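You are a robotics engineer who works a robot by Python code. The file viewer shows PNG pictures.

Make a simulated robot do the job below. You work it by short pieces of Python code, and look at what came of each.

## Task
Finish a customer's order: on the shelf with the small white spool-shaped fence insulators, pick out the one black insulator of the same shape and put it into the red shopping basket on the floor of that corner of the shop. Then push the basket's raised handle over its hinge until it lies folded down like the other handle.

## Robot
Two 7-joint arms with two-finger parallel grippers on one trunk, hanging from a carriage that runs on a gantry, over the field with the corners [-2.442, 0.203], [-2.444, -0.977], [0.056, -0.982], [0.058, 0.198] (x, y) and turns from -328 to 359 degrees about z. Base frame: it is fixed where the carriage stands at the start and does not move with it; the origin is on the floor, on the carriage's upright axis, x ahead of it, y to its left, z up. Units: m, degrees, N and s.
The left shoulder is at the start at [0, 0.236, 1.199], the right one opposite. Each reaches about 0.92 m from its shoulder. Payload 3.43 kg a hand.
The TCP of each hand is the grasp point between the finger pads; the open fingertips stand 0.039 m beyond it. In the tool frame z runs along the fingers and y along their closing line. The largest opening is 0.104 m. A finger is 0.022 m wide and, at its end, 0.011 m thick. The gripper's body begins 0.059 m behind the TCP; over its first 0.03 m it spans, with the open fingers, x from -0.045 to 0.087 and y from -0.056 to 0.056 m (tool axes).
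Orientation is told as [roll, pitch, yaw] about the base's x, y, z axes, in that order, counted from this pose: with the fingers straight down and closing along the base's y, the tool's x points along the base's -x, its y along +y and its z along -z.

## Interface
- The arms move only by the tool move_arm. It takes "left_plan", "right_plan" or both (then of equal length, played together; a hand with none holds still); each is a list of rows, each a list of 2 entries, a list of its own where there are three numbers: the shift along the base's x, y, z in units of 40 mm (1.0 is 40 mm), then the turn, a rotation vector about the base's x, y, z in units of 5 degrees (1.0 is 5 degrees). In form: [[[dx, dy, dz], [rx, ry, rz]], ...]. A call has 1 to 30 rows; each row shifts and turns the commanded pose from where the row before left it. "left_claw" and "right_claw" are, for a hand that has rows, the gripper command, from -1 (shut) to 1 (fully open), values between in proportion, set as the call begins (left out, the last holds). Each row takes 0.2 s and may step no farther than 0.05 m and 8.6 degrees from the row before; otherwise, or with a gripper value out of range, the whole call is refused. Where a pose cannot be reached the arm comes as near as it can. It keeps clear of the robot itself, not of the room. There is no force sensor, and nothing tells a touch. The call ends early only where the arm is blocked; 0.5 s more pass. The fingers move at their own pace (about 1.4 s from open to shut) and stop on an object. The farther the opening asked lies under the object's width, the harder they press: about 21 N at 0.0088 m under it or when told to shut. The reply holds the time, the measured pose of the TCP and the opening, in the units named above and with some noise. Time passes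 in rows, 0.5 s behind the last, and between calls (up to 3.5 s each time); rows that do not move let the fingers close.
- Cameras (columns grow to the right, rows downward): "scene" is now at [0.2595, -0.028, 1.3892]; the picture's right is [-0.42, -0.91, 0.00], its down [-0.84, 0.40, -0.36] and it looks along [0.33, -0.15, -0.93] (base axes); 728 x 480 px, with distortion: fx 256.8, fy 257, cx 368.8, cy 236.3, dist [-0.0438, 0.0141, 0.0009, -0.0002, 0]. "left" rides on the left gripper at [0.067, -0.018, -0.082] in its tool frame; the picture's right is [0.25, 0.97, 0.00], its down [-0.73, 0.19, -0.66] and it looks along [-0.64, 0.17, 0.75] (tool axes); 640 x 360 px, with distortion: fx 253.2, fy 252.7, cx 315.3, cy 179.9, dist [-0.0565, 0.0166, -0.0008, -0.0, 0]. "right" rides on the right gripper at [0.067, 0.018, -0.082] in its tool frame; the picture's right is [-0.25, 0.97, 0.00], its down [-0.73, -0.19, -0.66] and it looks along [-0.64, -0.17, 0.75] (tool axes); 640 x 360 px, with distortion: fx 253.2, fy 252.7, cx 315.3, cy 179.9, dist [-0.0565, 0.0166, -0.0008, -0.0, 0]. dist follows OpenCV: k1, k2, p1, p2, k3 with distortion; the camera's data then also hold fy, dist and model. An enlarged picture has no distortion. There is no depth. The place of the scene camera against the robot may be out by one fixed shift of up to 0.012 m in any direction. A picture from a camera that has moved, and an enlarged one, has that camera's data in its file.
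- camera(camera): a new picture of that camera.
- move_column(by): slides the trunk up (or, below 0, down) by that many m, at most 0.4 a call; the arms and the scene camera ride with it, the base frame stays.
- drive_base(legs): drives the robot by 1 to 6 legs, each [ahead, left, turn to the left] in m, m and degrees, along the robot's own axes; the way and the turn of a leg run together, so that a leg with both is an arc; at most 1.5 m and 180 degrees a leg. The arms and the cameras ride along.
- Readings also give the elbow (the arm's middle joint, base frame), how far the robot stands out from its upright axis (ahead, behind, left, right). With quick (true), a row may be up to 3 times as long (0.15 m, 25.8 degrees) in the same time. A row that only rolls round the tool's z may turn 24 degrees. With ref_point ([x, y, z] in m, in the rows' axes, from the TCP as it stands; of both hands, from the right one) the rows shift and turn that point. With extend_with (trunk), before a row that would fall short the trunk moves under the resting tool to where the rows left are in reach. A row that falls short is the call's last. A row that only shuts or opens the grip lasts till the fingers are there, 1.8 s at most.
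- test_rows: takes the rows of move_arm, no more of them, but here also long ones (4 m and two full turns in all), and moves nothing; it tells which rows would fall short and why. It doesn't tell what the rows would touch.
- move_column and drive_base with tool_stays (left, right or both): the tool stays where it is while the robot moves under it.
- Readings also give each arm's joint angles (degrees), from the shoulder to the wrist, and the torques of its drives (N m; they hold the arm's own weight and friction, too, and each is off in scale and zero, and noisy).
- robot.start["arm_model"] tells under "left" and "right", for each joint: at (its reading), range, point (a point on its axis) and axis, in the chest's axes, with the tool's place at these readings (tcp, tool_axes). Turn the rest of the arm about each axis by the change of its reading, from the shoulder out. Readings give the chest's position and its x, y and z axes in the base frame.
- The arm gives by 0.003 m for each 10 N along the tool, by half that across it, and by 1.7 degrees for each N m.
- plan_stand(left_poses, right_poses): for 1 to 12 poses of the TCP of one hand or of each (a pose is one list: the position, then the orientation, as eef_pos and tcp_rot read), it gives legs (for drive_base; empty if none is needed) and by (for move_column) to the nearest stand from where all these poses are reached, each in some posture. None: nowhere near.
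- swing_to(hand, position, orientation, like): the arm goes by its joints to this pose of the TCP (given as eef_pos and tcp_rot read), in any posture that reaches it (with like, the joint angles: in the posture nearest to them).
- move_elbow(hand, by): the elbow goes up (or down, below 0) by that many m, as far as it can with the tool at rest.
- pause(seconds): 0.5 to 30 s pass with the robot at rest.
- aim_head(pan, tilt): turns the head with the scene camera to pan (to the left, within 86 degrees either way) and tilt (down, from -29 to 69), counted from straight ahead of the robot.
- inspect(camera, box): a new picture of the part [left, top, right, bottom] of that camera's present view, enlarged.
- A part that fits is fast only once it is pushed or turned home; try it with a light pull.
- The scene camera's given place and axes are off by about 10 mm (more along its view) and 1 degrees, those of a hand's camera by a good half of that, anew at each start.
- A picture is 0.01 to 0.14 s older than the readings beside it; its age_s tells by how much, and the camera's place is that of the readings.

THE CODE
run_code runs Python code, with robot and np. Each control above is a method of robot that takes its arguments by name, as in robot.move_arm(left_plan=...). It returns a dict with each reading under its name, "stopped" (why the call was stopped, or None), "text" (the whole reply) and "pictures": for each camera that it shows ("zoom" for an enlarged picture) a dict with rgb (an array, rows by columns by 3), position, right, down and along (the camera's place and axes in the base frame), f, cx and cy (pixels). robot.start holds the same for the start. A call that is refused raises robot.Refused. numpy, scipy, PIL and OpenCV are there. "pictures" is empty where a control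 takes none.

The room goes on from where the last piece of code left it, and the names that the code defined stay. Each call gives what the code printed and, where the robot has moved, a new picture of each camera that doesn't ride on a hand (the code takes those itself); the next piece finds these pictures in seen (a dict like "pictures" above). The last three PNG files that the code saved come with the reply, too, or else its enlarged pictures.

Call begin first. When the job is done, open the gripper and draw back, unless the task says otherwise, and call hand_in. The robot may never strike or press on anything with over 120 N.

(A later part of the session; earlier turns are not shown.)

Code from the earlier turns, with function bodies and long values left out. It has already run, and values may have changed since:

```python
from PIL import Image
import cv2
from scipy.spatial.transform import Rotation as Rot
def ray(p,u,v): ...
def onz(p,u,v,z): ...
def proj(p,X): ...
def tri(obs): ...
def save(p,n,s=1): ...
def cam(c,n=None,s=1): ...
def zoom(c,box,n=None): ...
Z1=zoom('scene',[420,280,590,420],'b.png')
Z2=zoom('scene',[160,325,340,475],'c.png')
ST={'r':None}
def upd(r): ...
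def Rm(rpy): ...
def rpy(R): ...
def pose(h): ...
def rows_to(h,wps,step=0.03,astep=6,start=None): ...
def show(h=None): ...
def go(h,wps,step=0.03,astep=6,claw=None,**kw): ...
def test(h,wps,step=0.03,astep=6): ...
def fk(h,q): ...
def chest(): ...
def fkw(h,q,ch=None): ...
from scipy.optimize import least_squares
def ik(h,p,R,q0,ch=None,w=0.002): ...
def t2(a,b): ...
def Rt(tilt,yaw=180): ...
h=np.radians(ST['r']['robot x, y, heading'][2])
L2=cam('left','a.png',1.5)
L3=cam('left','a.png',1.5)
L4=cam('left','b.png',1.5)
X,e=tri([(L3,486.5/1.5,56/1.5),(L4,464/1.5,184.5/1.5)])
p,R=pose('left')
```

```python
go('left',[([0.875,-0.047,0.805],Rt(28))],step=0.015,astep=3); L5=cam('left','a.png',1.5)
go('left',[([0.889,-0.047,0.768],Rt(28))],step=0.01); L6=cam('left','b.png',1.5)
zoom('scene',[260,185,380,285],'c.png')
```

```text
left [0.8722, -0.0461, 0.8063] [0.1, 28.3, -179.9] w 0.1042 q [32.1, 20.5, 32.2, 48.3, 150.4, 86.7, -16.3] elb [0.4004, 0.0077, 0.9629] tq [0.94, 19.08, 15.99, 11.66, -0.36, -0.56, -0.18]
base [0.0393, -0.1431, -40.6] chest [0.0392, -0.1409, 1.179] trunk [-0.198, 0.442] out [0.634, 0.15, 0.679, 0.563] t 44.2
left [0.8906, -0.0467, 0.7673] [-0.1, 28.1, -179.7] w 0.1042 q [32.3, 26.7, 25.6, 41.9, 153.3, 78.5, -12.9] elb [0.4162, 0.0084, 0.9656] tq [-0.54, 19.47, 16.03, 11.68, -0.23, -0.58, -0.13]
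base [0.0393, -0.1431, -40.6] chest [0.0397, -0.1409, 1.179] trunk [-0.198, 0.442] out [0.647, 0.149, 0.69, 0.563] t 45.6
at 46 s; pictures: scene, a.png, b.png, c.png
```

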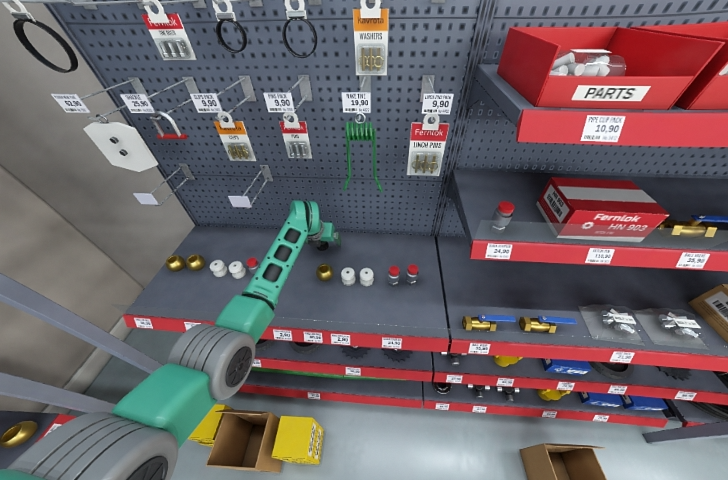

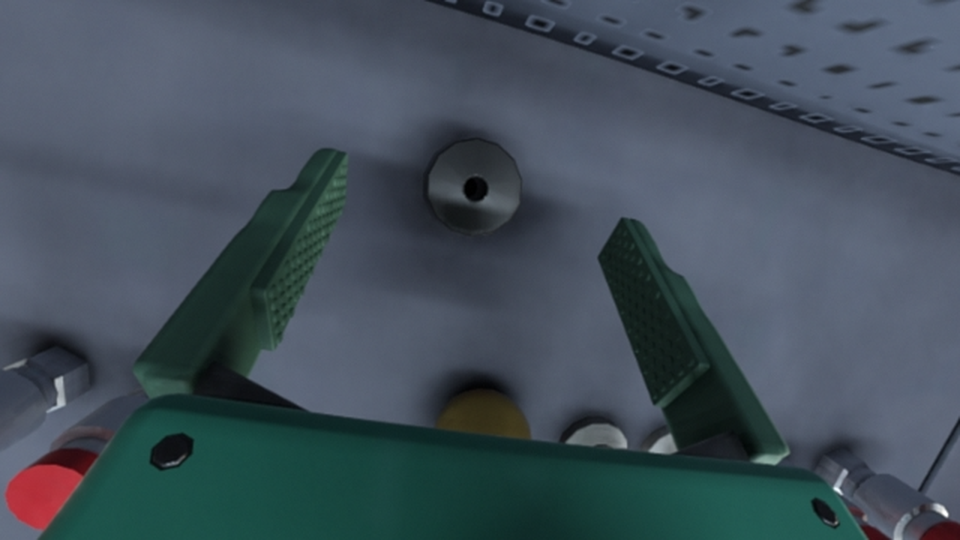

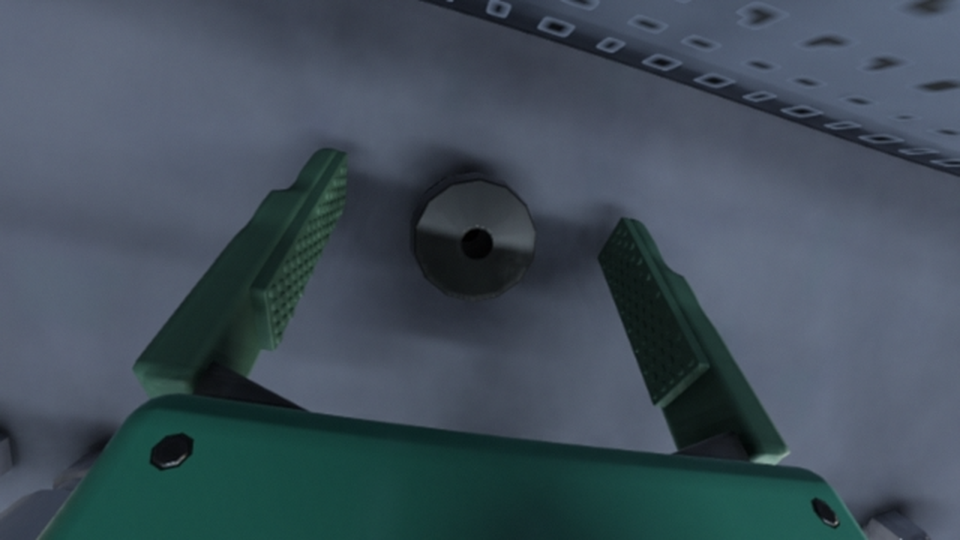

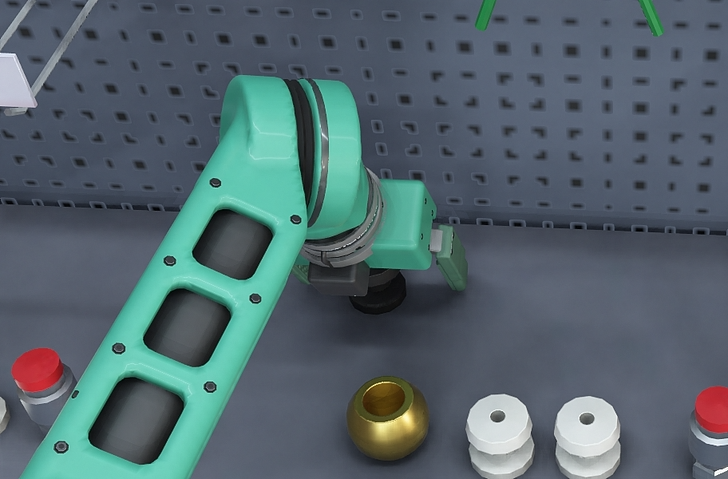

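```python
X,e=tri([(L3,486.5/1.5,56/1.5),(L4,464/1.5,184.5/1.5),(L5,475.5/1.5,188.5/1.5),(L6,477.5/1.5,243.5/1.5)]);print(X,e)
p,R=pose('left');print('in tool',R.T@(X-p))
go('left',[([0.889,-0.047,0.764],None)],step=0.01)
r=upd(robot.move_arm(left_plan=[[[0,0,0],[0,0,0]]],left_claw=-1)); upd(robot.pause(seconds=0.5)); show('left')
cam('left','a.png',1.5)
go('left',[([0.882,-0.047,0.80],None)],step=0.01)
cam('left','b.png',1.5); zoom('scene',[260,185,380,285],'c.png')
```

```text
[ 0.8949 -0.0499  0.7542] [0.0007309650635088822, 0.0006347135055747859, 0.00036359352229325454, 0.0008858851554338792]
in tool [-0.0024  0.0033  0.0136]
left [0.8886, -0.0479, 0.7625] [0.0, 28.2, -179.7] w 0.1042 q [32.3, 26.3, 25.5, 42.1, 153.5, 78.1, -12.7] elb [0.4128, 0.0095, 0.9634] tq [-0.27, 19.5, 16.11, 11.76, -0.24, -0.61, -0.13]
base [0.0393, -0.1431, -40.6] chest [0.0394, -0.1409, 1.179] trunk [-0.198, 0.442] out [0.646, 0.15, 0.688, 0.563] t 46.0
left [0.8887, -0.048, 0.7625] [0.0, 28.2, -179.7] w 0.0419 q [32.3, 26.3, 25.5, 42.2, 153.4, 78.1, -12.6] elb [0.4128, 0.0095, 0.9634] tq [0.17, 19.88, 15.66, 11.41, -0.28, -0.5, -0.14]
base [0.0393, -0.1431, -40.6] chest [0.0395, -0.1409, 1.179] trunk [-0.198, 0.442] out [0.621, 0.15, 0.669, 0.563] t 48.4
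left [0.8831, -0.0463, 0.8016] [0.0, 28.2, -179.7] w 0.0419 q [32.3, 23.3, 30.2, 46.0, 151.1, 85.1, -15.7] elb [0.4076, 0.007, 0.9642] tq [-0.79, 19.3, 16.48, 12.06, -0.35, -0.46, -0.19]
base [0.0393, -0.1431, -40.6] chest [0.0395, -0.1409, 1.179] trunk [-0.198, 0.442] out [0.616, 0.15, 0.666, 0.563] t 49.7
at 50 s; pictures: scene, a.png, b.png, c.png
```

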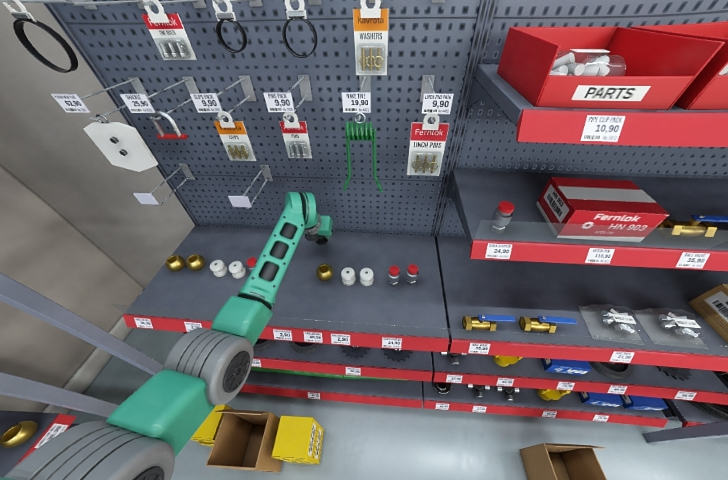

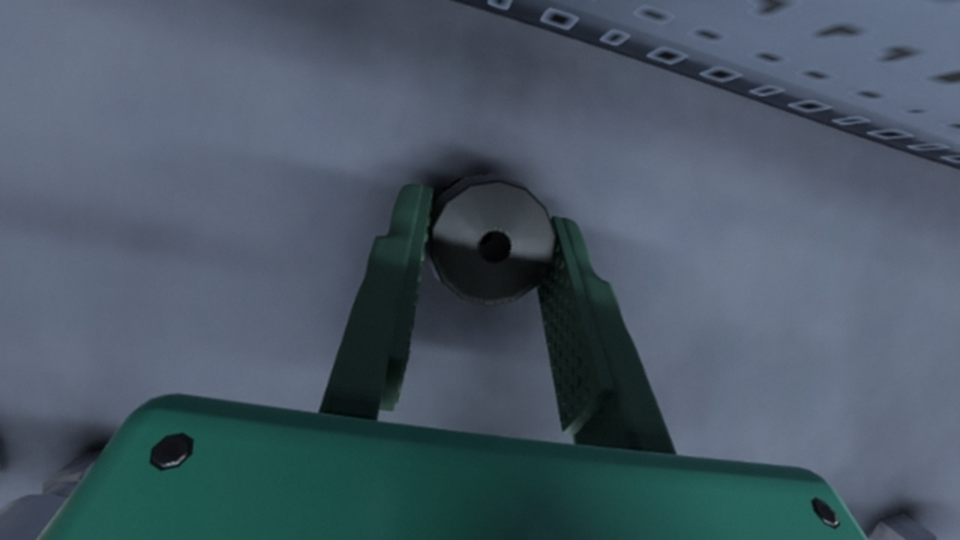

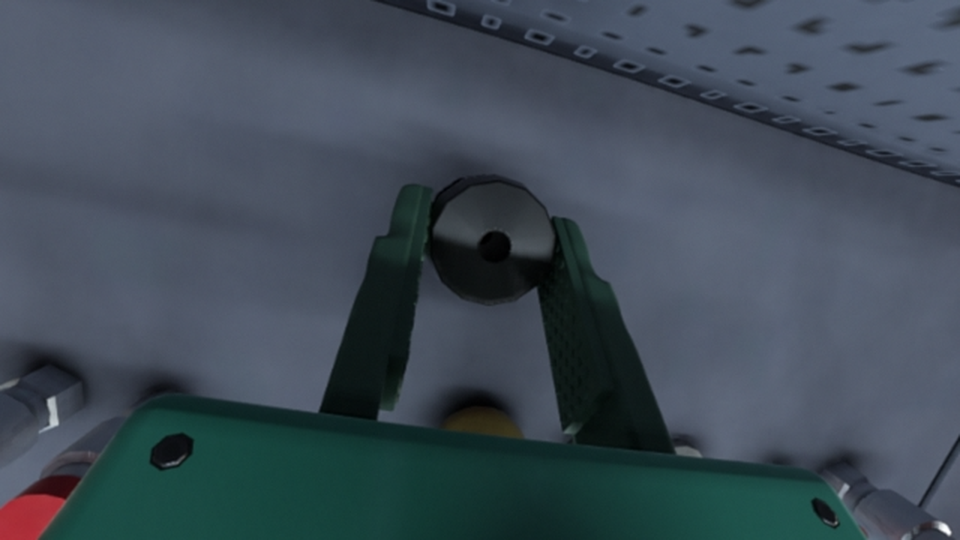

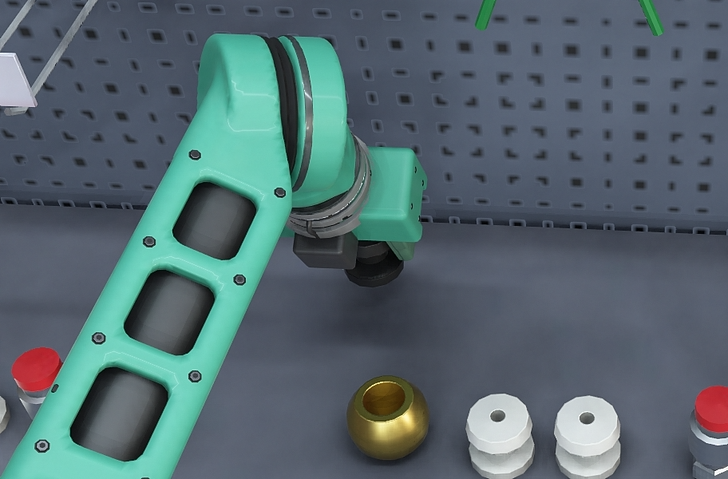

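```python
go('left',[([0.85,-0.047,0.86],None),([0.62,-0.047,0.89],None)],step=0.025)
cam('left','a.png',1.0)
# Z1 (pan -80) and Z2 (pan +80)
print('hinge raised -y',tri([(Z1,339,106),(Z2,358,373)]))
print('hinge raised +y',tri([(Z1,414,356),(Z2,292,136)]))
print('hinge flat -y',tri([(Z1,278,116),(Z2,421,335)]))
print('hinge flat +y',tri([(Z1,350,368),(Z2,349,104)]))
print('top -y',tri([(Z1,372,101),(Z2,318,411)]))
print('top +y',tri([(Z1,464,387),(Z2,248,139)]))
for z in (0.22,0.25):
  print(z,[onz(Z1,u,v,z).round(3) for u,v in [(155,135),(465,95),(540,337),(212,381)]])
  print(z,[onz(Z2,u,v,z).round(3) for u,v in [(541,268),(222,440),(173,203),(470,50)]])
```

```text
left [0.6186, -0.0476, 0.8902] [0.0, 28.2, -179.7] w 0.0419 q [25.7, -36.1, 55.8, 101.9, 134.3, 115.7, -25.6] elb [0.1892, 0.0397, 0.9123] tq [0.49, 6.62, 13.07, 10.37, -0.39, -0.43, -0.19]
base [0.0393, -0.1431, -40.6] chest [0.04, -0.1399, 1.1825] trunk [-0.198, 0.442] out [0.416, 0.174, 0.493, 0.563] t 52.8
hinge raised -y (array([-0.4019, -0.2829,  0.053 ]), [0.019124034276999043, 0.019124034276999012])
hinge raised +y (array([-0.5009,  0.0344,  0.0518]), [0.01832872672261537, 0.018328726722615436])
hinge flat -y (array([-0.3152, -0.2543,  0.0466]), [0.01756565126451596, 0.01756565126451591])
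hinge flat +y (array([-0.4169,  0.0645,  0.047 ]), [0.01790448168139005, 0.017904481681390184])
top -y (array([-0.3909, -0.2787,  0.1791]), [0.015014023607112336, 0.015014023607112492])
top +y (array([-0.4791,  0.0453,  0.2022]), [0.015711848452556913, 0.015711848452557017])
0.22 [array([-0.104, -0.183,  0.22 ]), array([-0.509, -0.305,  0.22 ]), array([-0.581, -0.029,  0.22 ]), array([-0.19 ,  0.086,  0.22 ])]
0.22 [array([-0.08 , -0.164,  0.22 ]), array([-0.466, -0.27 ,  0.22 ]), array([-0.543, -0.009,  0.22 ]), array([-0.155,  0.108,  0.22 ])]
0.25 [array([-0.096, -0.18 ,  0.25 ]), array([-0.491, -0.299,  0.25 ]), array([-0.56, -0.03,  0.25]), array([-0.179,  0.083,  0.25 ])]
0.25 [array([-0.073, -0.158,  0.25 ]), array([-0.449, -0.261,  0.25 ]), array([-0.524, -0.007,  0.25 ]), array([-0.146,  0.107,  0.25 ])]
at 53 s; pictures: scene, a.png
```

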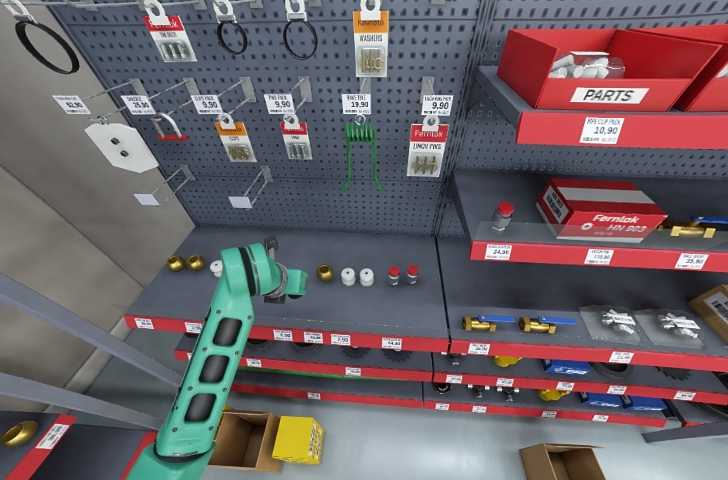

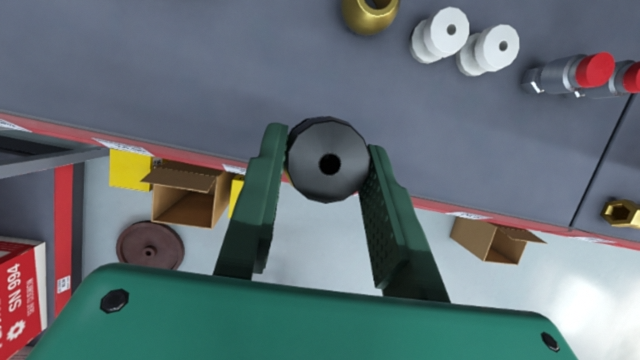

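```python
def drive_to(x,y,hd=None,**kw):
    X,Y,H=ST['r']['robot x, y, heading'];h=np.radians(H)
    d=np.array([x-X,y-Y]);legs=[]
    if np.linalg.norm(d)>0.003: legs.append([float(d@[np.cos(h),np.sin(h)]),float(d@[-np.sin(h),np.cos(h)]),0])
    if hd is not None: legs.append([0,0,float(hd-H)])
    r=upd(robot.drive_base(legs=legs,**kw));return r
upd(robot.aim_head(pan=-86,tilt=55)); cam('scene','a.png')
drive_to(-0.45,-0.28); show()
upd(robot.aim_head(pan=80,tilt=69)); S8=cam('scene','b.png',1.5)
L7=cam('left','c.png',1.5)
```

```text
left [0.1362, -0.1796, 0.8905] [-0.1, 28.2, -180.0] w 0.0419 q [25.6, -36.0, 55.9, 101.8, 134.3, 115.8, -25.6] elb [-0.2937, -0.0891, 0.9107] tq [0.43, 6.55, 13.1, 10.23, -0.38, -0.42, -0.22]
right [-0.5045, -0.8735, 0.9414] [0.1, -0.1, -40.9] w 0.1039 q [36.8, -28.4, 95.4, 51.3, 105.1, 164.7, 68.3] elb [-0.5785, -0.5343, 1.0122] tq [-0.69, 11.08, 18.61, 10.53, 0.01, 0.12, 0.0]
base [-0.4449, -0.2743, -41.2] chest [-0.4428, -0.2704, 1.1825] trunk [-0.196, 0.444] out [0.417, 0.173, 0.494, 0.563] t 58.4
at 61 s; pictures: scene, a.png, b.png, c.png
```

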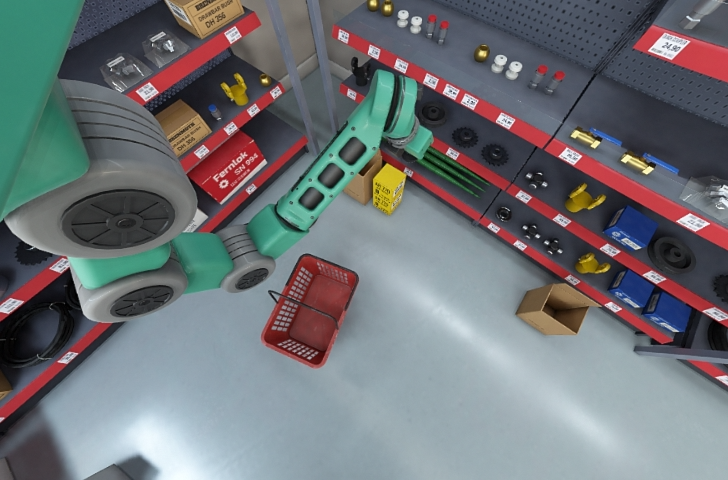

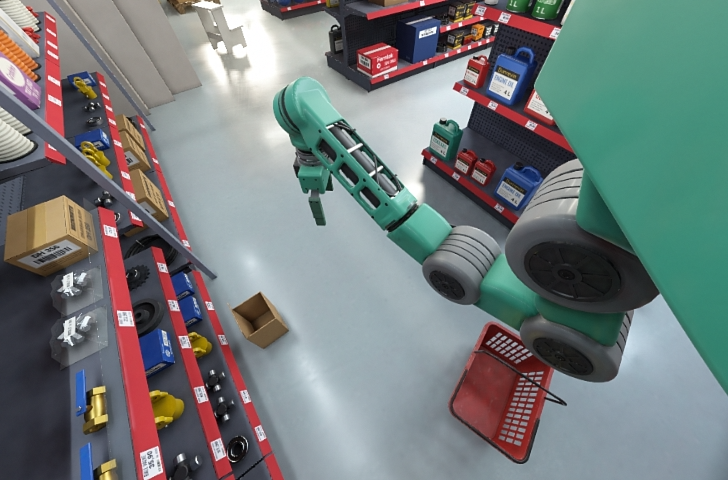

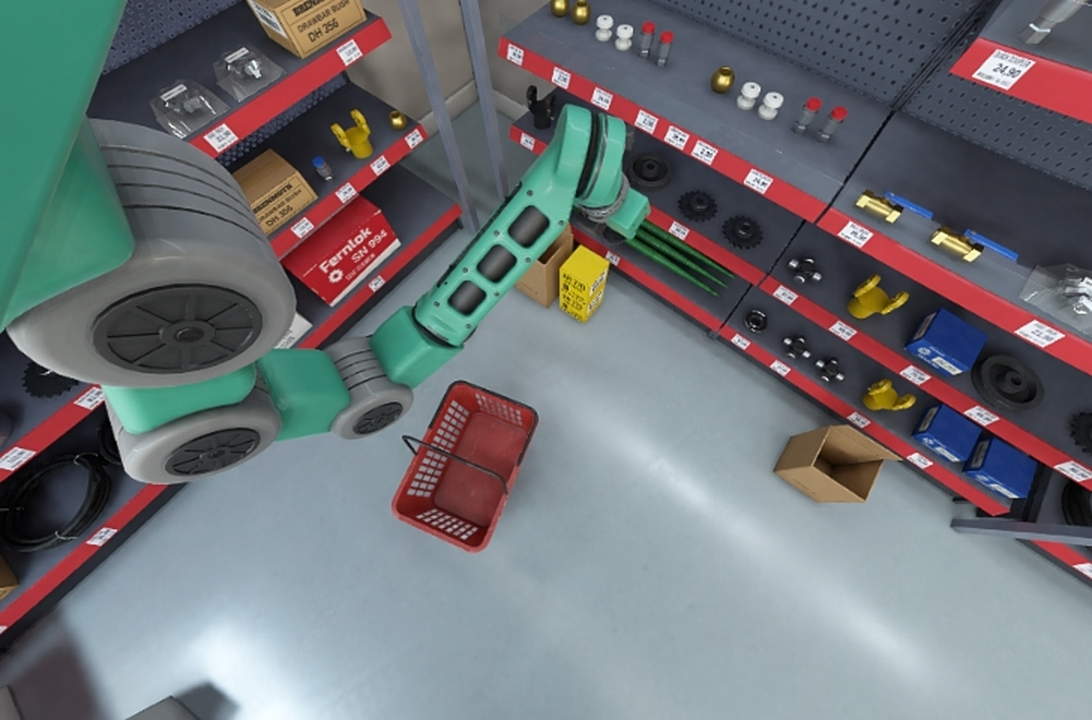

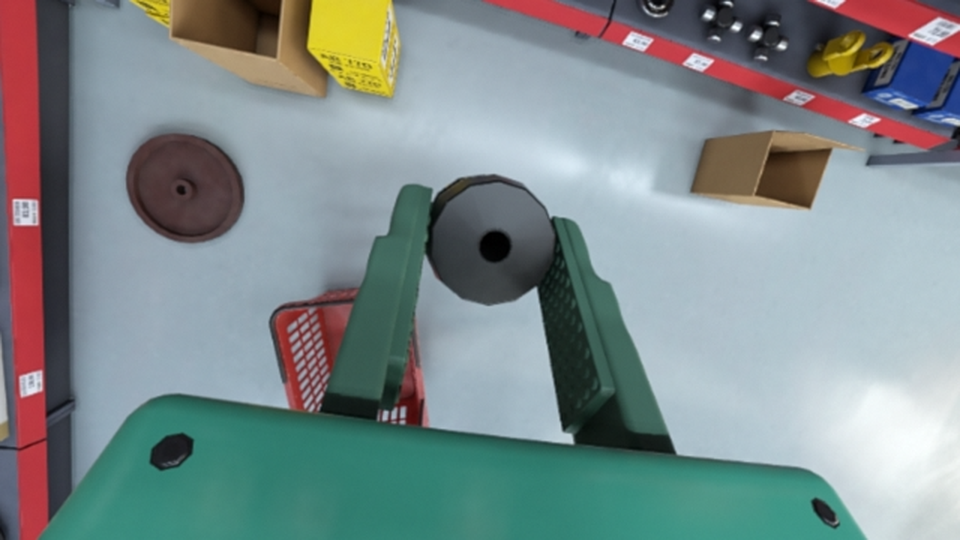

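```python
def zoomat(c,X,half,n=None):
    p=cam(c);u,v=proj(p,X)[0];H,W=p['rgb'].shape[:2]
    hw=half*W/H
    return zoom(c,[int(max(0,u-hw)),int(max(0,v-half)),int(min(W,u+hw)),int(min(H,v+half))],n)
BC=np.array([-0.32,-0.09,0.23])
Z8=zoomat('scene',BC,65,'a.png')
upd(robot.move_column(by=-0.19))
drive_to(-0.45,-0.65); show()
Z9=zoomat('scene',BC,75,'b.png')
```

```text
left [0.1397, -0.556, 0.6998] [-0.1, 28.2, -179.9] w 0.0419 q [25.6, -35.2, 54.2, 102.7, 134.3, 115.7, -25.6] elb [-0.2919, -0.4654, 0.7227] tq [-0.45, 6.67, 12.92, 10.35, -0.42, -0.47, -0.13]
right [-0.5, -1.2512, 0.7529] [0.1, 0.0, -40.9] w 0.1039 q [36.8, -28.3, 94.4, 52.0, 105.2, 164.5, 68.4] elb [-0.5758, -0.9104, 0.8209] tq [-0.93, 11.67, 18.6, 10.34, 0.04, 0.28, -0.05]
base [-0.4411, -0.6443, -41.2] chest [-0.4389, -0.6459, 0.996] trunk [-0.008, 0.632] out [0.417, 0.171, 0.493, 0.564] t 67.0
at 67 s; pictures: scene, a.png, b.png
```

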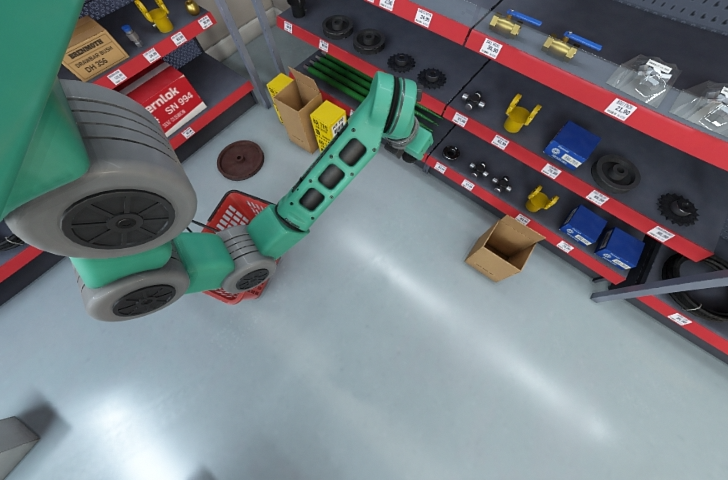

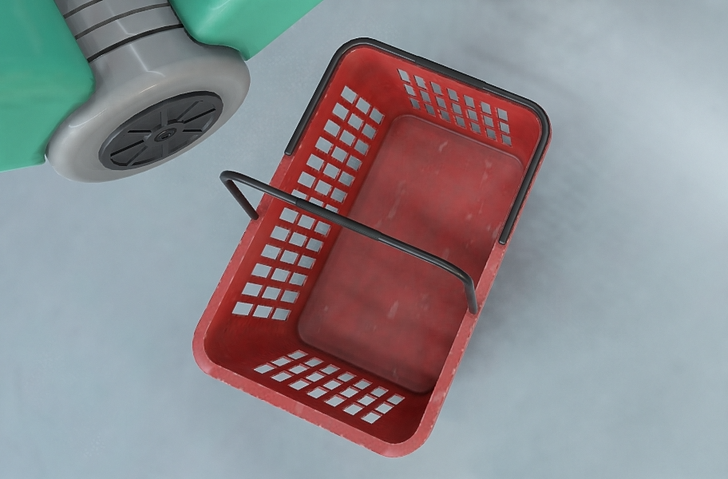

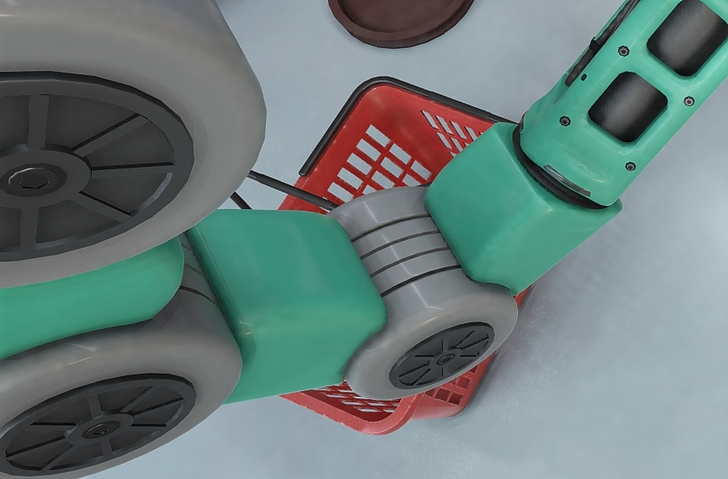

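```python
drive_to(-0.50,0.05); show()
Z10=zoomat('scene',BC,80,'a.png')
print(Z10['position'],Z8['position'])
print('hinge raised -y',tri([(Z8,473,311),(Z2,358,373)]))
print('hinge raised +y',tri([(Z8,255,217),(Z2,292,136)]))
print('hinge flat -y',tri([(Z8,502,243),(Z2,421,335)]))
print('hinge flat +y',tri([(Z8,288,154),(Z2,349,104)]))
print('top -y',tri([(Z8,467,278),(Z2,318,411)]))
print('top +y',tri([(Z8,225,176),(Z2,248,139)]))
```

```text
left [0.0843, 0.1253, 0.6984] [0.0, 28.2, 179.2] w 0.0419 q [25.6, -35.2, 54.2, 102.7, 134.3, 115.7, -25.5] elb [-0.3444, 0.2235, 0.7212] tq [0.64, 6.4, 12.71, 10.82, -0.26, -0.54, -0.17]
right [-0.5655, -0.5602, 0.7521] [-0.1, 0.1, -41.7] w 0.1039 q [36.8, -28.3, 94.4, 52.1, 105.2, 164.5, 68.4] elb [-0.6324, -0.2148, 0.8199] tq [-0.77, 10.95, 18.19, 11.03, 0.12, 0.18, -0.04]
base [-0.4969, 0.0435, -41.7] chest [-0.4957, 0.0444, 0.995] trunk [-0.008, 0.632] out [0.415, 0.173, 0.494, 0.563] t 71.2
[-0.2948 -0.0483  1.1848] [-0.2428 -0.3592  1.3723]
hinge raised -y (array([-0.3094, -0.2366,  0.2119]), [0.0027302016580768368, 0.002730201658076874])
hinge raised +y (array([-0.3967,  0.0413,  0.2116]), [0.0020632577539974784, 0.002063257753997495])
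hinge flat -y (array([-0.2304, -0.2116,  0.2152]), [0.004076662078955416, 0.004076662078955383])
hinge flat +y (array([-0.3184,  0.0659,  0.2151]), [0.004083102173959747, 0.0040831021739596365])
top -y (array([-0.282 , -0.2248,  0.3637]), [0.004486724607393795, 0.004486724607393841])
top +y (array([-0.3689,  0.0486,  0.3599]), [0.003823487690674106, 0.0038234876906740253])
at 71 s; pictures: scene, a.png
```

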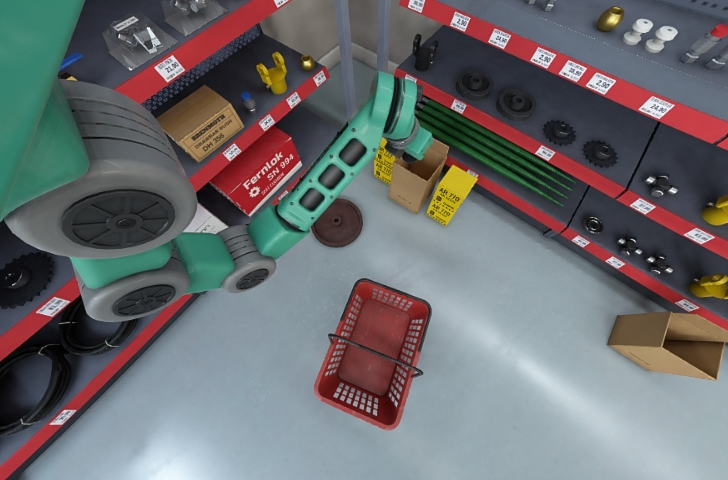

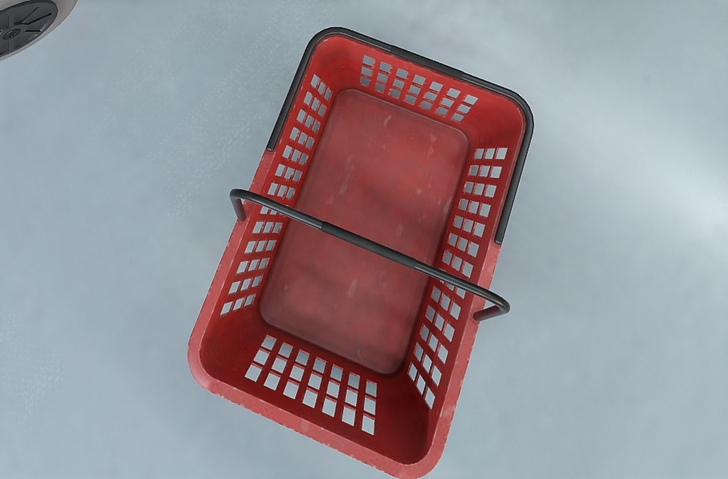

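```python
pts={}
for n,a,b,c_ in [('hr-',(473,311),(358,373),(476,317)),('hr+',(255,217),(292,136),(242,219)),('hf-',(502,243),(421,335),(499,243)),('hf+',(288,154),(349,104),(270,151)),('t-',(467,278),(318,411),(506,306)),('t+',(225,176),(248,139),(235,193))]:
    X,e=tri([(Z8,*a),(Z2,*b),(Z10,*c_)]);X2,e2=tri([(Z8,*a),(Z10,*c_)]);pts[n]=X;print(n,X,np.round(e,4),X2,np.round(e2,4))
print('grip ends',tri([(Z8,297,201),(Z10,322,226),(Z2,265,228)]),tri([(Z8,380,236),(Z10,417,265)]))
print('floor corners',[onz(Z10,u,v,0.005).round(3) for u,v in [(343,88),(470,133),(398,378),(258,320)]])
print('rim corners',[onz(Z10,u,v,0.212).round(3) for u,v in [(318,31),(529,104),(425,476),(192,375)]])
c,C=chest();print(c)
rng=np.random.default_rng(0)
sh=c+C@[0,0.2359,0];print('shoulder',sh)
for q in ([0,0,0,2,0,0,0],[0,0,0,5,0,0,0],[0,-5,0,12,0,0,0],[0,0,0,2,0,20,0],[0,0,0,2,90,20,0],[0,0,0,2,160,20,0]):
    p,R,P=fk('left',q);print(q,p.round(3),R[:,2].round(2),R[:,0].round(2),P[5].round(3))
```

```text
hr- [-0.308  -0.2383  0.2174] [0.0011 0.0051 0.0041] [-0.307  -0.2403  0.2279] [0.0003 0.0003]
hr+ [-0.3965  0.0395  0.2128] [0.0014 0.0035 0.0031] [-0.3947  0.0355  0.2235] [0.001 0.001]
hf- [-0.2287 -0.2137  0.2224] [0.002  0.0069 0.005 ] [-0.228  -0.2168  0.2323] [0.0001 0.0001]
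hf+ [-0.3174  0.0636  0.2178] [0.0026 0.0059 0.0036] [-0.3159  0.0595  0.2232] [0.0007 0.0007]
t- [-0.2805 -0.2262  0.3685] [0.0031 0.0063 0.0034] [-0.2792 -0.2291  0.3704] [0.0005 0.0005]
t+ [-0.3679  0.0473  0.3617] [0.0029 0.0049 0.0021] [-0.3668  0.0456  0.3594] [0.0004 0.0004]
grip ends (array([-0.334 , -0.0427,  0.3865]), [0.0007389919566856004, 0.0019655189851845644, 0.0017822586340542315]) (array([-0.3037, -0.137 ,  0.3987]), [0.0003473522162351176, 0.0003473522162351601])
floor corners [array([-0.181,  0.056,  0.005]), array([-0.113, -0.137,  0.005]), array([-0.436, -0.244,  0.005]), array([-0.502, -0.049,  0.005])]
rim corners [array([-0.164,  0.109,  0.212]), array([-0.07 , -0.159,  0.212]), array([-0.466, -0.287,  0.212]), array([-0.553, -0.027,  0.212])]
[-0.4957  0.0444  0.995 ]
shoulder [-0.3389  0.2207  0.9951]
[0, 0, 0, 2, 0, 0, 0] [ 0.021  0.236 -0.915] [ 0.03 -0.   -1.  ] [-1.   -0.   -0.03] [ 0.013  0.236 -0.701]
[0, 0, 0, 5, 0, 0, 0] [ 0.052  0.236 -0.916] [ 0.09 -0.   -1.  ] [-1.   -0.   -0.09] [ 0.033  0.236 -0.702]
[0, -5, 0, 12, 0, 0, 0] [ 0.044  0.236 -0.917] [ 0.12 -0.   -0.99] [-0.99 -0.   -0.12] [ 0.018  0.236 -0.704]
[0, 0, 0, 2, 0, 20, 0] [ 0.084  0.241 -0.904] [ 0.33  0.03 -0.94] [-0.93 -0.17 -0.33] [ 0.013  0.236 -0.701]
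[0, 0, 0, 2, 90, 20, 0] [ 0.015  0.299 -0.906] [ 0.01  0.3  -0.96] [ 0.18 -0.94 -0.29] [ 0.013  0.236 -0.701]
[0, 0, 0, 2, 160, 20, 0] [-0.041  0.252 -0.908] [-0.25  0.08 -0.96] [ 0.95 -0.16 -0.26] [ 0.013  0.236 -0.701]
at 71 s; pictures: none, as the robot has not moved
```

```python
BO=np.array([-0.3125,-0.088,0]); ang=np.radians(17.7)
U=np.array([np.cos(ang),np.sin(ang),0]);V=np.array([-np.sin(ang),np.cos(ang),0]);Zv=np.array([0,0,1.])
def B(u,v,z): return BO+u*U+v*V+z*Zv
def toB(X): X=np.array(X)-BO; return np.array([X@U,X@V,X[2]])
upd(robot.move_column(by=0.4)); upd(robot.move_column(by=0.1)); show('left')
c,C=chest()
t=np.radians(10); tz=np.sin(t)*V-np.cos(t)*Zv; tx=np.cos(t)*V+np.sin(t)*Zv
Rg=np.stack([tx,np.cross(tz,tx),tz],1)
for q0 in ([25,-3,0,8,150,-12,-25],[60,-3,0,8,150,-12,-25],[0,-3,0,8,120,-12,-25],[25,-3,0,8,60,12,150],[25,-3,0,8,60,12,-150]):
    q0=np.array(q0,float)
    def f(x):
        q=q0.copy();q[4:]=x
        return Rot.from_matrix(fkw('left',q)[1]@Rg.T).as_rotvec()
    s=least_squares(f,q0[4:]);q=q0.copy();q[4:]=s.x
    print(q.round(1),round(s.cost,6),fkw('left',q)[0]-(c+C@[0,0.2359,0]))
```

```text
left [0.0848, 0.1257, 1.1986] [0.0, 28.2, 179.2] w 0.0419 q [25.7, -35.6, 54.9, 102.2, 134.4, 115.6, -25.5] elb [-0.3454, 0.2213, 1.2222] tq [0.15, 6.01, 12.81, 10.27, -0.37, -0.37, -0.2]
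base [-0.4969, 0.0436, -41.7] chest [-0.4969, 0.0439, 1.4934] trunk [-0.508, 0.132] out [0.416, 0.173, 0.493, 0.564] t 77.8
[ 25.   -3.    0.    8.  -34.2 -15.6 -14. ] 0.0 [ 0.0041  0.0308 -0.9146]
[ 60.   -3.    0.    8.  298.9 -12.8 -23.6] 0.0 [ 0.0039  0.0405 -0.9146]
[  0.   -3.    0.    8.  -16.5 -16.8  -5.9] 0.0 [ 0.0007  0.0247 -0.9146]
[ 25.   -3.    0.    8.  138.1  15.6 158.1] 0.0 [ 0.0041  0.0308 -0.9146]
[  25.    -3.     0.     8.   138.1   15.6 -201.9] 0.0 [ 0.0041  0.0308 -0.9146]
at 78 s; pictures: scene
```

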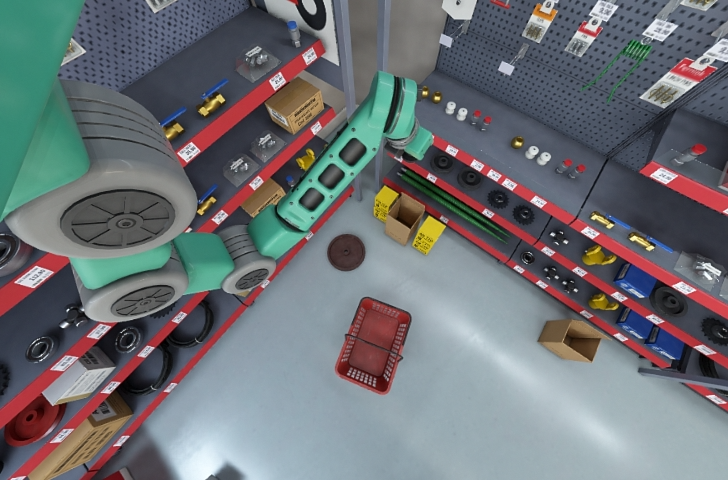

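```python
tz=-np.sin(t)*V-np.cos(t)*Zv; tx=-np.cos(t)*V+np.sin(t)*Zv
Rg=np.stack([tx,np.cross(tz,tx),tz],1)
q0=np.array([25,-5,0,10,146,-15,-14.])
def f(x):
    q=q0.copy();q[4:]=x
    return Rot.from_matrix(fkw('left',q)[1]@Rg.T).as_rotvec()
s=least_squares(f,q0[4:]);qd=q0.copy();qd[4:]=s.x
pd=fkw('left',qd)[0];print(qd,pd,rpy(Rg))
qc=np.array(ST['r']['left_joint angles'])
for a in np.linspace(0,1,6):
    p,R,P=fkw('left',qc+(qd-qc)*a);print(p,R[:,2])
try:
    upd(robot.swing_to(hand='left',position=(pd+[0,0,0.002]).tolist(),orientation=rpy(Rg).tolist(),like=qd.tolist()))
except robot.Refused as e: print('refused',e)
show('left'); cam('left','a.png',1.0)
```

```text
[25.     -5.      0.     10.     97.0435 -9.5463 32.4412] [-0.3243  0.1833  0.5782] [  0.   10.  107.7]
[0.0834 0.1269 1.1973] [ 0.4707 -0.0055 -0.8823]
[0.121  0.1831 1.0447] [ 0.469   0.3117 -0.8264]
[0.112  0.2141 0.9001] [ 0.5244  0.4323 -0.7336]
[0.0457 0.2148 0.7567] [ 0.57    0.3358 -0.75  ]
[-0.0998  0.1981  0.6324] [ 0.443   0.098  -0.8912]
[-0.3243  0.1833  0.5782] [ 0.0528 -0.1654 -0.9848]
refused it found no way there; nothing moved
left [0.0848, 0.1257, 1.1986] [0.0, 28.2, 179.2] w 0.0419 q [25.7, -35.6, 54.9, 102.2, 134.4, 115.6, -25.5] elb [-0.3454, 0.2213, 1.2222] tq [0.15, 6.01, 12.81, 10.27, -0.37, -0.37, -0.2]
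base [-0.4969, 0.0436, -41.7] chest [-0.4969, 0.0439, 1.4934] trunk [-0.508, 0.132] out [0.416, 0.173, 0.493, 0.564] t 77.8
at 78 s; pictures: scene, a.png
```

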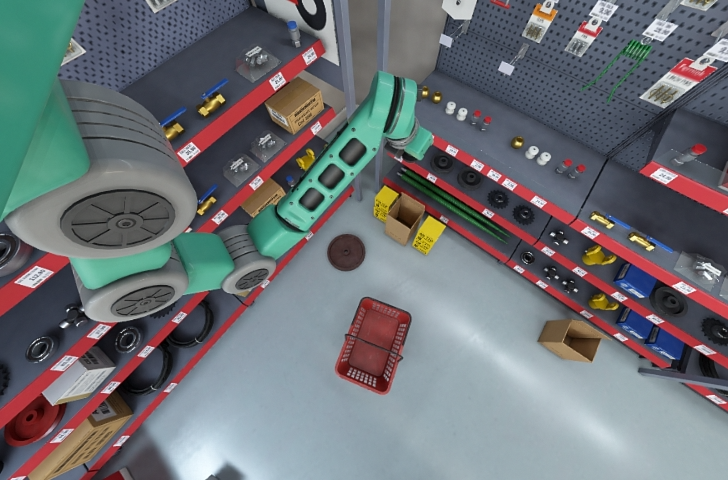

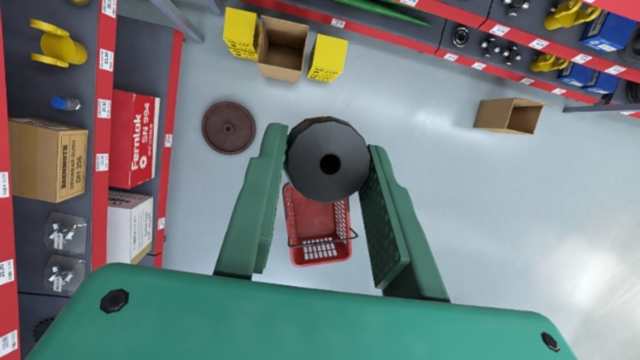

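```python
def swing_q(h,q,dz=0):
    p,R,_=fkw(h,q)
    try:
        upd(robot.swing_to(hand=h,position=(p+[0,0,dz]).tolist(),orientation=rpy(R).tolist(),like=[float(a) for a in q]));show(h);return True
    except robot.Refused as e:
        print('refused',e);return False
for a in (0.4,0.75,1.0):
    if not swing_q('left',qc+(qd-qc)*a,0.002 if a==1 else 0): break
cam('left','a.png',1.0)
```

```text
left [0.1117, 0.2142, 0.9003] [-38.6, 20.5, 153.3] w 0.0419 q [25.3, -21.4, 28.6, 67.6, 119.1, 65.4, -1.9] elb [-0.3388, 0.2195, 1.1893] tq [-0.45, 6.91, 11.99, 10.91, -0.85, -0.35, -0.13]
base [-0.4969, 0.0436, -41.7] chest [-0.495, 0.0438, 1.4979] trunk [-0.508, 0.132] out [0.41, 0.149, 0.575, 0.563] t 79.7
left [-0.0525, 0.2031, 0.6636] [-30.6, 8.5, 121.9] w 0.0419 q [25.7, -7.4, 2.6, 39.3, 107.6, 21.4, 16.5] elb [-0.3365, 0.2189, 1.1768] tq [-0.31, 4.1, 6.04, 5.17, -0.45, 0.06, -0.09]
base [-0.4969, 0.0436, -41.7] chest [-0.4954, 0.0447, 1.5031] trunk [-0.508, 0.132] out [0.409, 0.149, 0.456, 0.563] t 81.6
left [-0.323, 0.1835, 0.59] [0.0, 10.0, 107.9] w 0.0419 q [41.8, -4.9, -8.1, 21.4, 64.2, -12.6, 50.5] elb [-0.3512, 0.2215, 1.1798] tq [0.18, -1.04, 1.12, -0.42, -0.19, -0.11, -0.2]
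base [-0.4969, 0.0436, -41.7] chest [-0.4958, 0.0434, 1.5069] trunk [-0.516, 0.124] out [0.408, 0.148, 0.336, 0.563] t 84.1
at 84 s; pictures: scene, a.png
```

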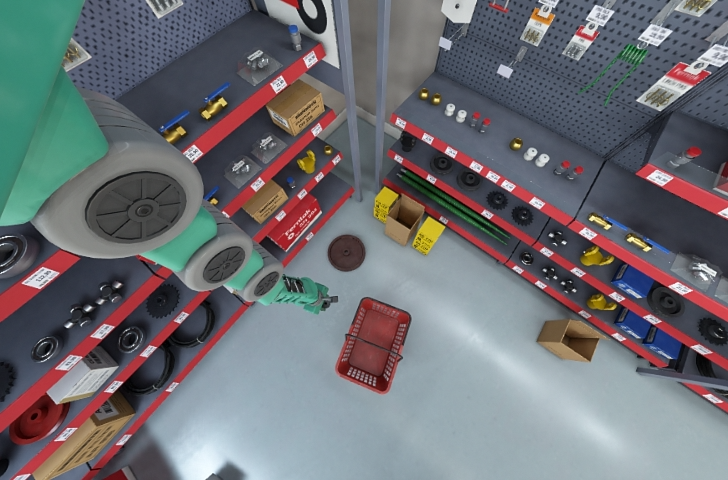

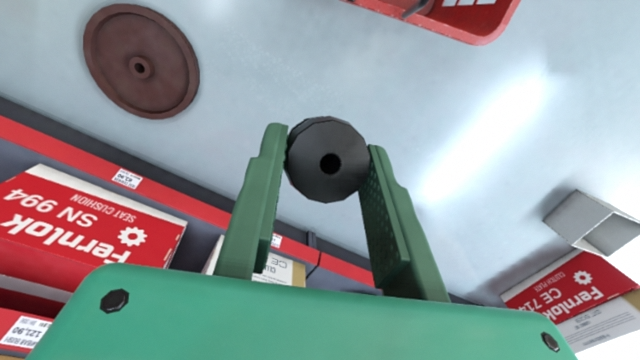

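```python
def shift_base(d,**kw):
    X,Y,H=ST['r']['robot x, y, heading'];return drive_to(X+d[0],Y+d[1],**kw)
p,R=pose('left'); shift_base(B(0.095,0.0,0)-p); show('left')
p,R=pose('left'); print('tcp in basket',toB(p), 'joints',[toB(x).round(3).tolist() for x in fkw('left',ST['r']['left_joint angles'])[2]])
L8=cam('left','a.png',1.5)
Z11=zoomat('scene',B(0.05,0,0.35),70,'b.png')
```

```text
left [-0.2229, -0.0543, 0.59] [0.1, 10.0, 107.8] w 0.0419 q [41.2, -5.0, -7.9, 21.3, 64.4, -12.5, 50.8] elb [-0.2532, -0.0189, 1.1784] tq [-0.38, -1.02, 1.22, -0.23, -0.27, -0.07, -0.14]
base [-0.3977, -0.1997, -41.5] chest [-0.394, -0.1962, 1.5067] trunk [-0.52, 0.12] out [0.408, 0.148, 0.336, 0.563] t 86.2
tcp in basket [0.0956 0.0049 0.59  ] joints [[0.092, 0.042, 1.609], [0.092, 0.042, 1.507], [0.079, 0.047, 1.346], [0.079, 0.046, 1.18], [0.061, 0.052, 1.055], [0.096, 0.041, 0.802], [0.096, 0.029, 0.733]]
at 86 s; pictures: scene, a.png, b.png
```

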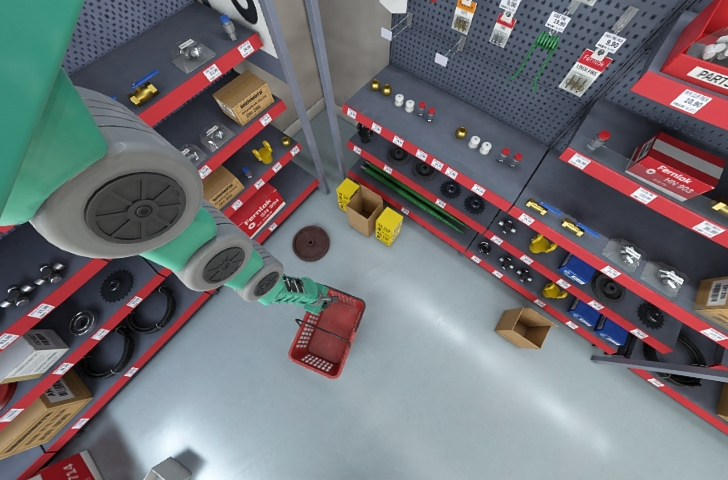

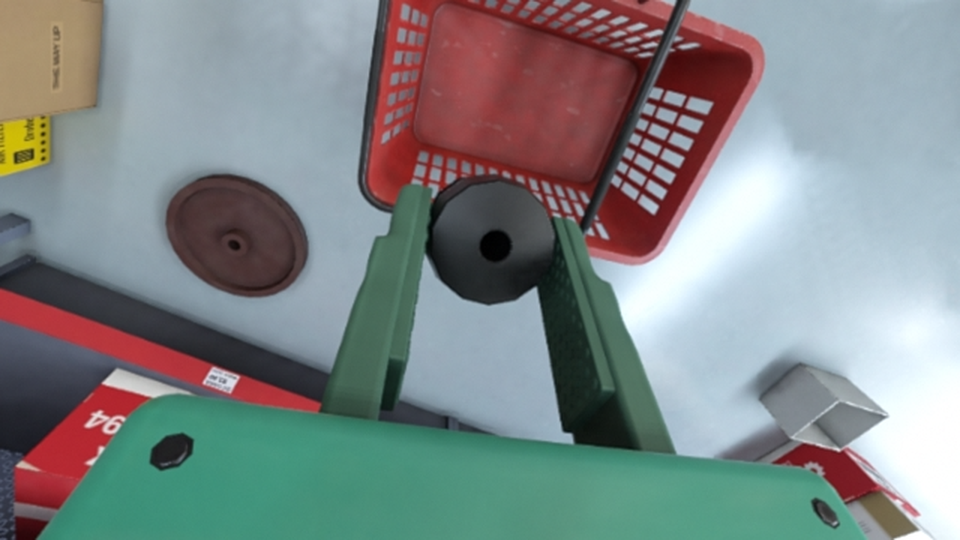

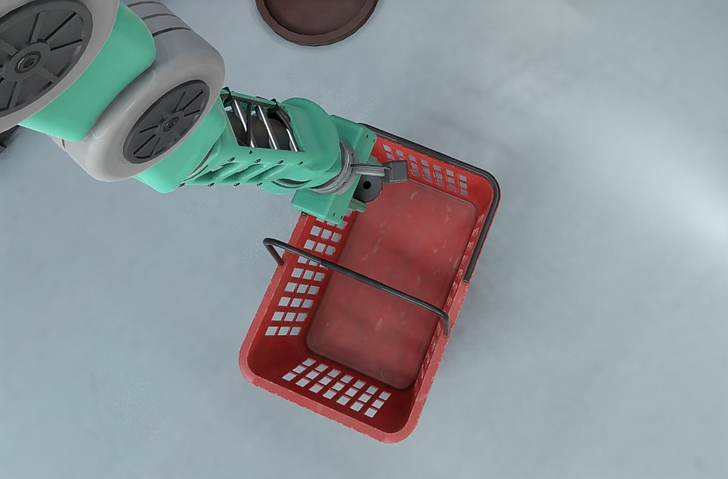

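```python
def overlay(p,polys,n,s=1.5):
    im=np.array(Image.fromarray(p['rgb']).resize((int(p['rgb'].shape[1]*s),int(p['rgb'].shape[0]*s)),Image.LANCZOS))
    for P in polys:
        P=np.array(P)
        Q=np.concatenate([np.linspace(P[i],P[i+1],25) for i in range(len(P)-1)]) if len(P)>1 else P
        d=(Q-p['position']);ok=(d@p['along'])/np.linalg.norm(d,axis=1)>0.5
        if ok.any():
            for u,v in proj(p,Q[ok])*s: cv2.circle(im,(int(u),int(v)),1 if len(P)>1 else 4,(255,255,0),-1)
    Image.fromarray(im).save(n)
def rect(a,b,z): return [B(a,b,z),B(a,-b,z),B(-a,-b,z),B(-a,b,z),B(a,b,z)]
model=[rect(0.213,0.146,0.22),rect(0.17,0.103,0.005),[B(-0.04,0.146,0.22),B(-0.007,0.146,0.39),B(-0.007,-0.146,0.39),B(-0.04,-0.146,0.22)]]
overlay(L8,model,'a.png')
shift_base(0.01*U)
upd(robot.move_column(by=-0.2)); show('left'); p,R=pose('left'); print(toB(p))
L9=cam('left');overlay(L9,model,'b.png')
Z12=zoomat('scene',B(0.05,0,0.3),70,'c.png')
```

```text
left [-0.2129, -0.0508, 0.3897] [-0.2, 9.8, 107.9] w 0.0419 q [29.8, -2.5, -12.5, 23.3, 72.0, -10.4, 53.5] elb [-0.2405, -0.0139, 0.9791] tq [0.91, -0.74, 0.92, -0.35, -0.28, -0.19, -0.2]
base [-0.3837, -0.1916, -41.6] chest [-0.3834, -0.1917, 1.3077] trunk [-0.32, 0.32] out [0.408, 0.149, 0.333, 0.563] t 90.3
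[0.1062 0.0052 0.3897]
at 90 s; pictures: scene, a.png, b.png, c.png
```

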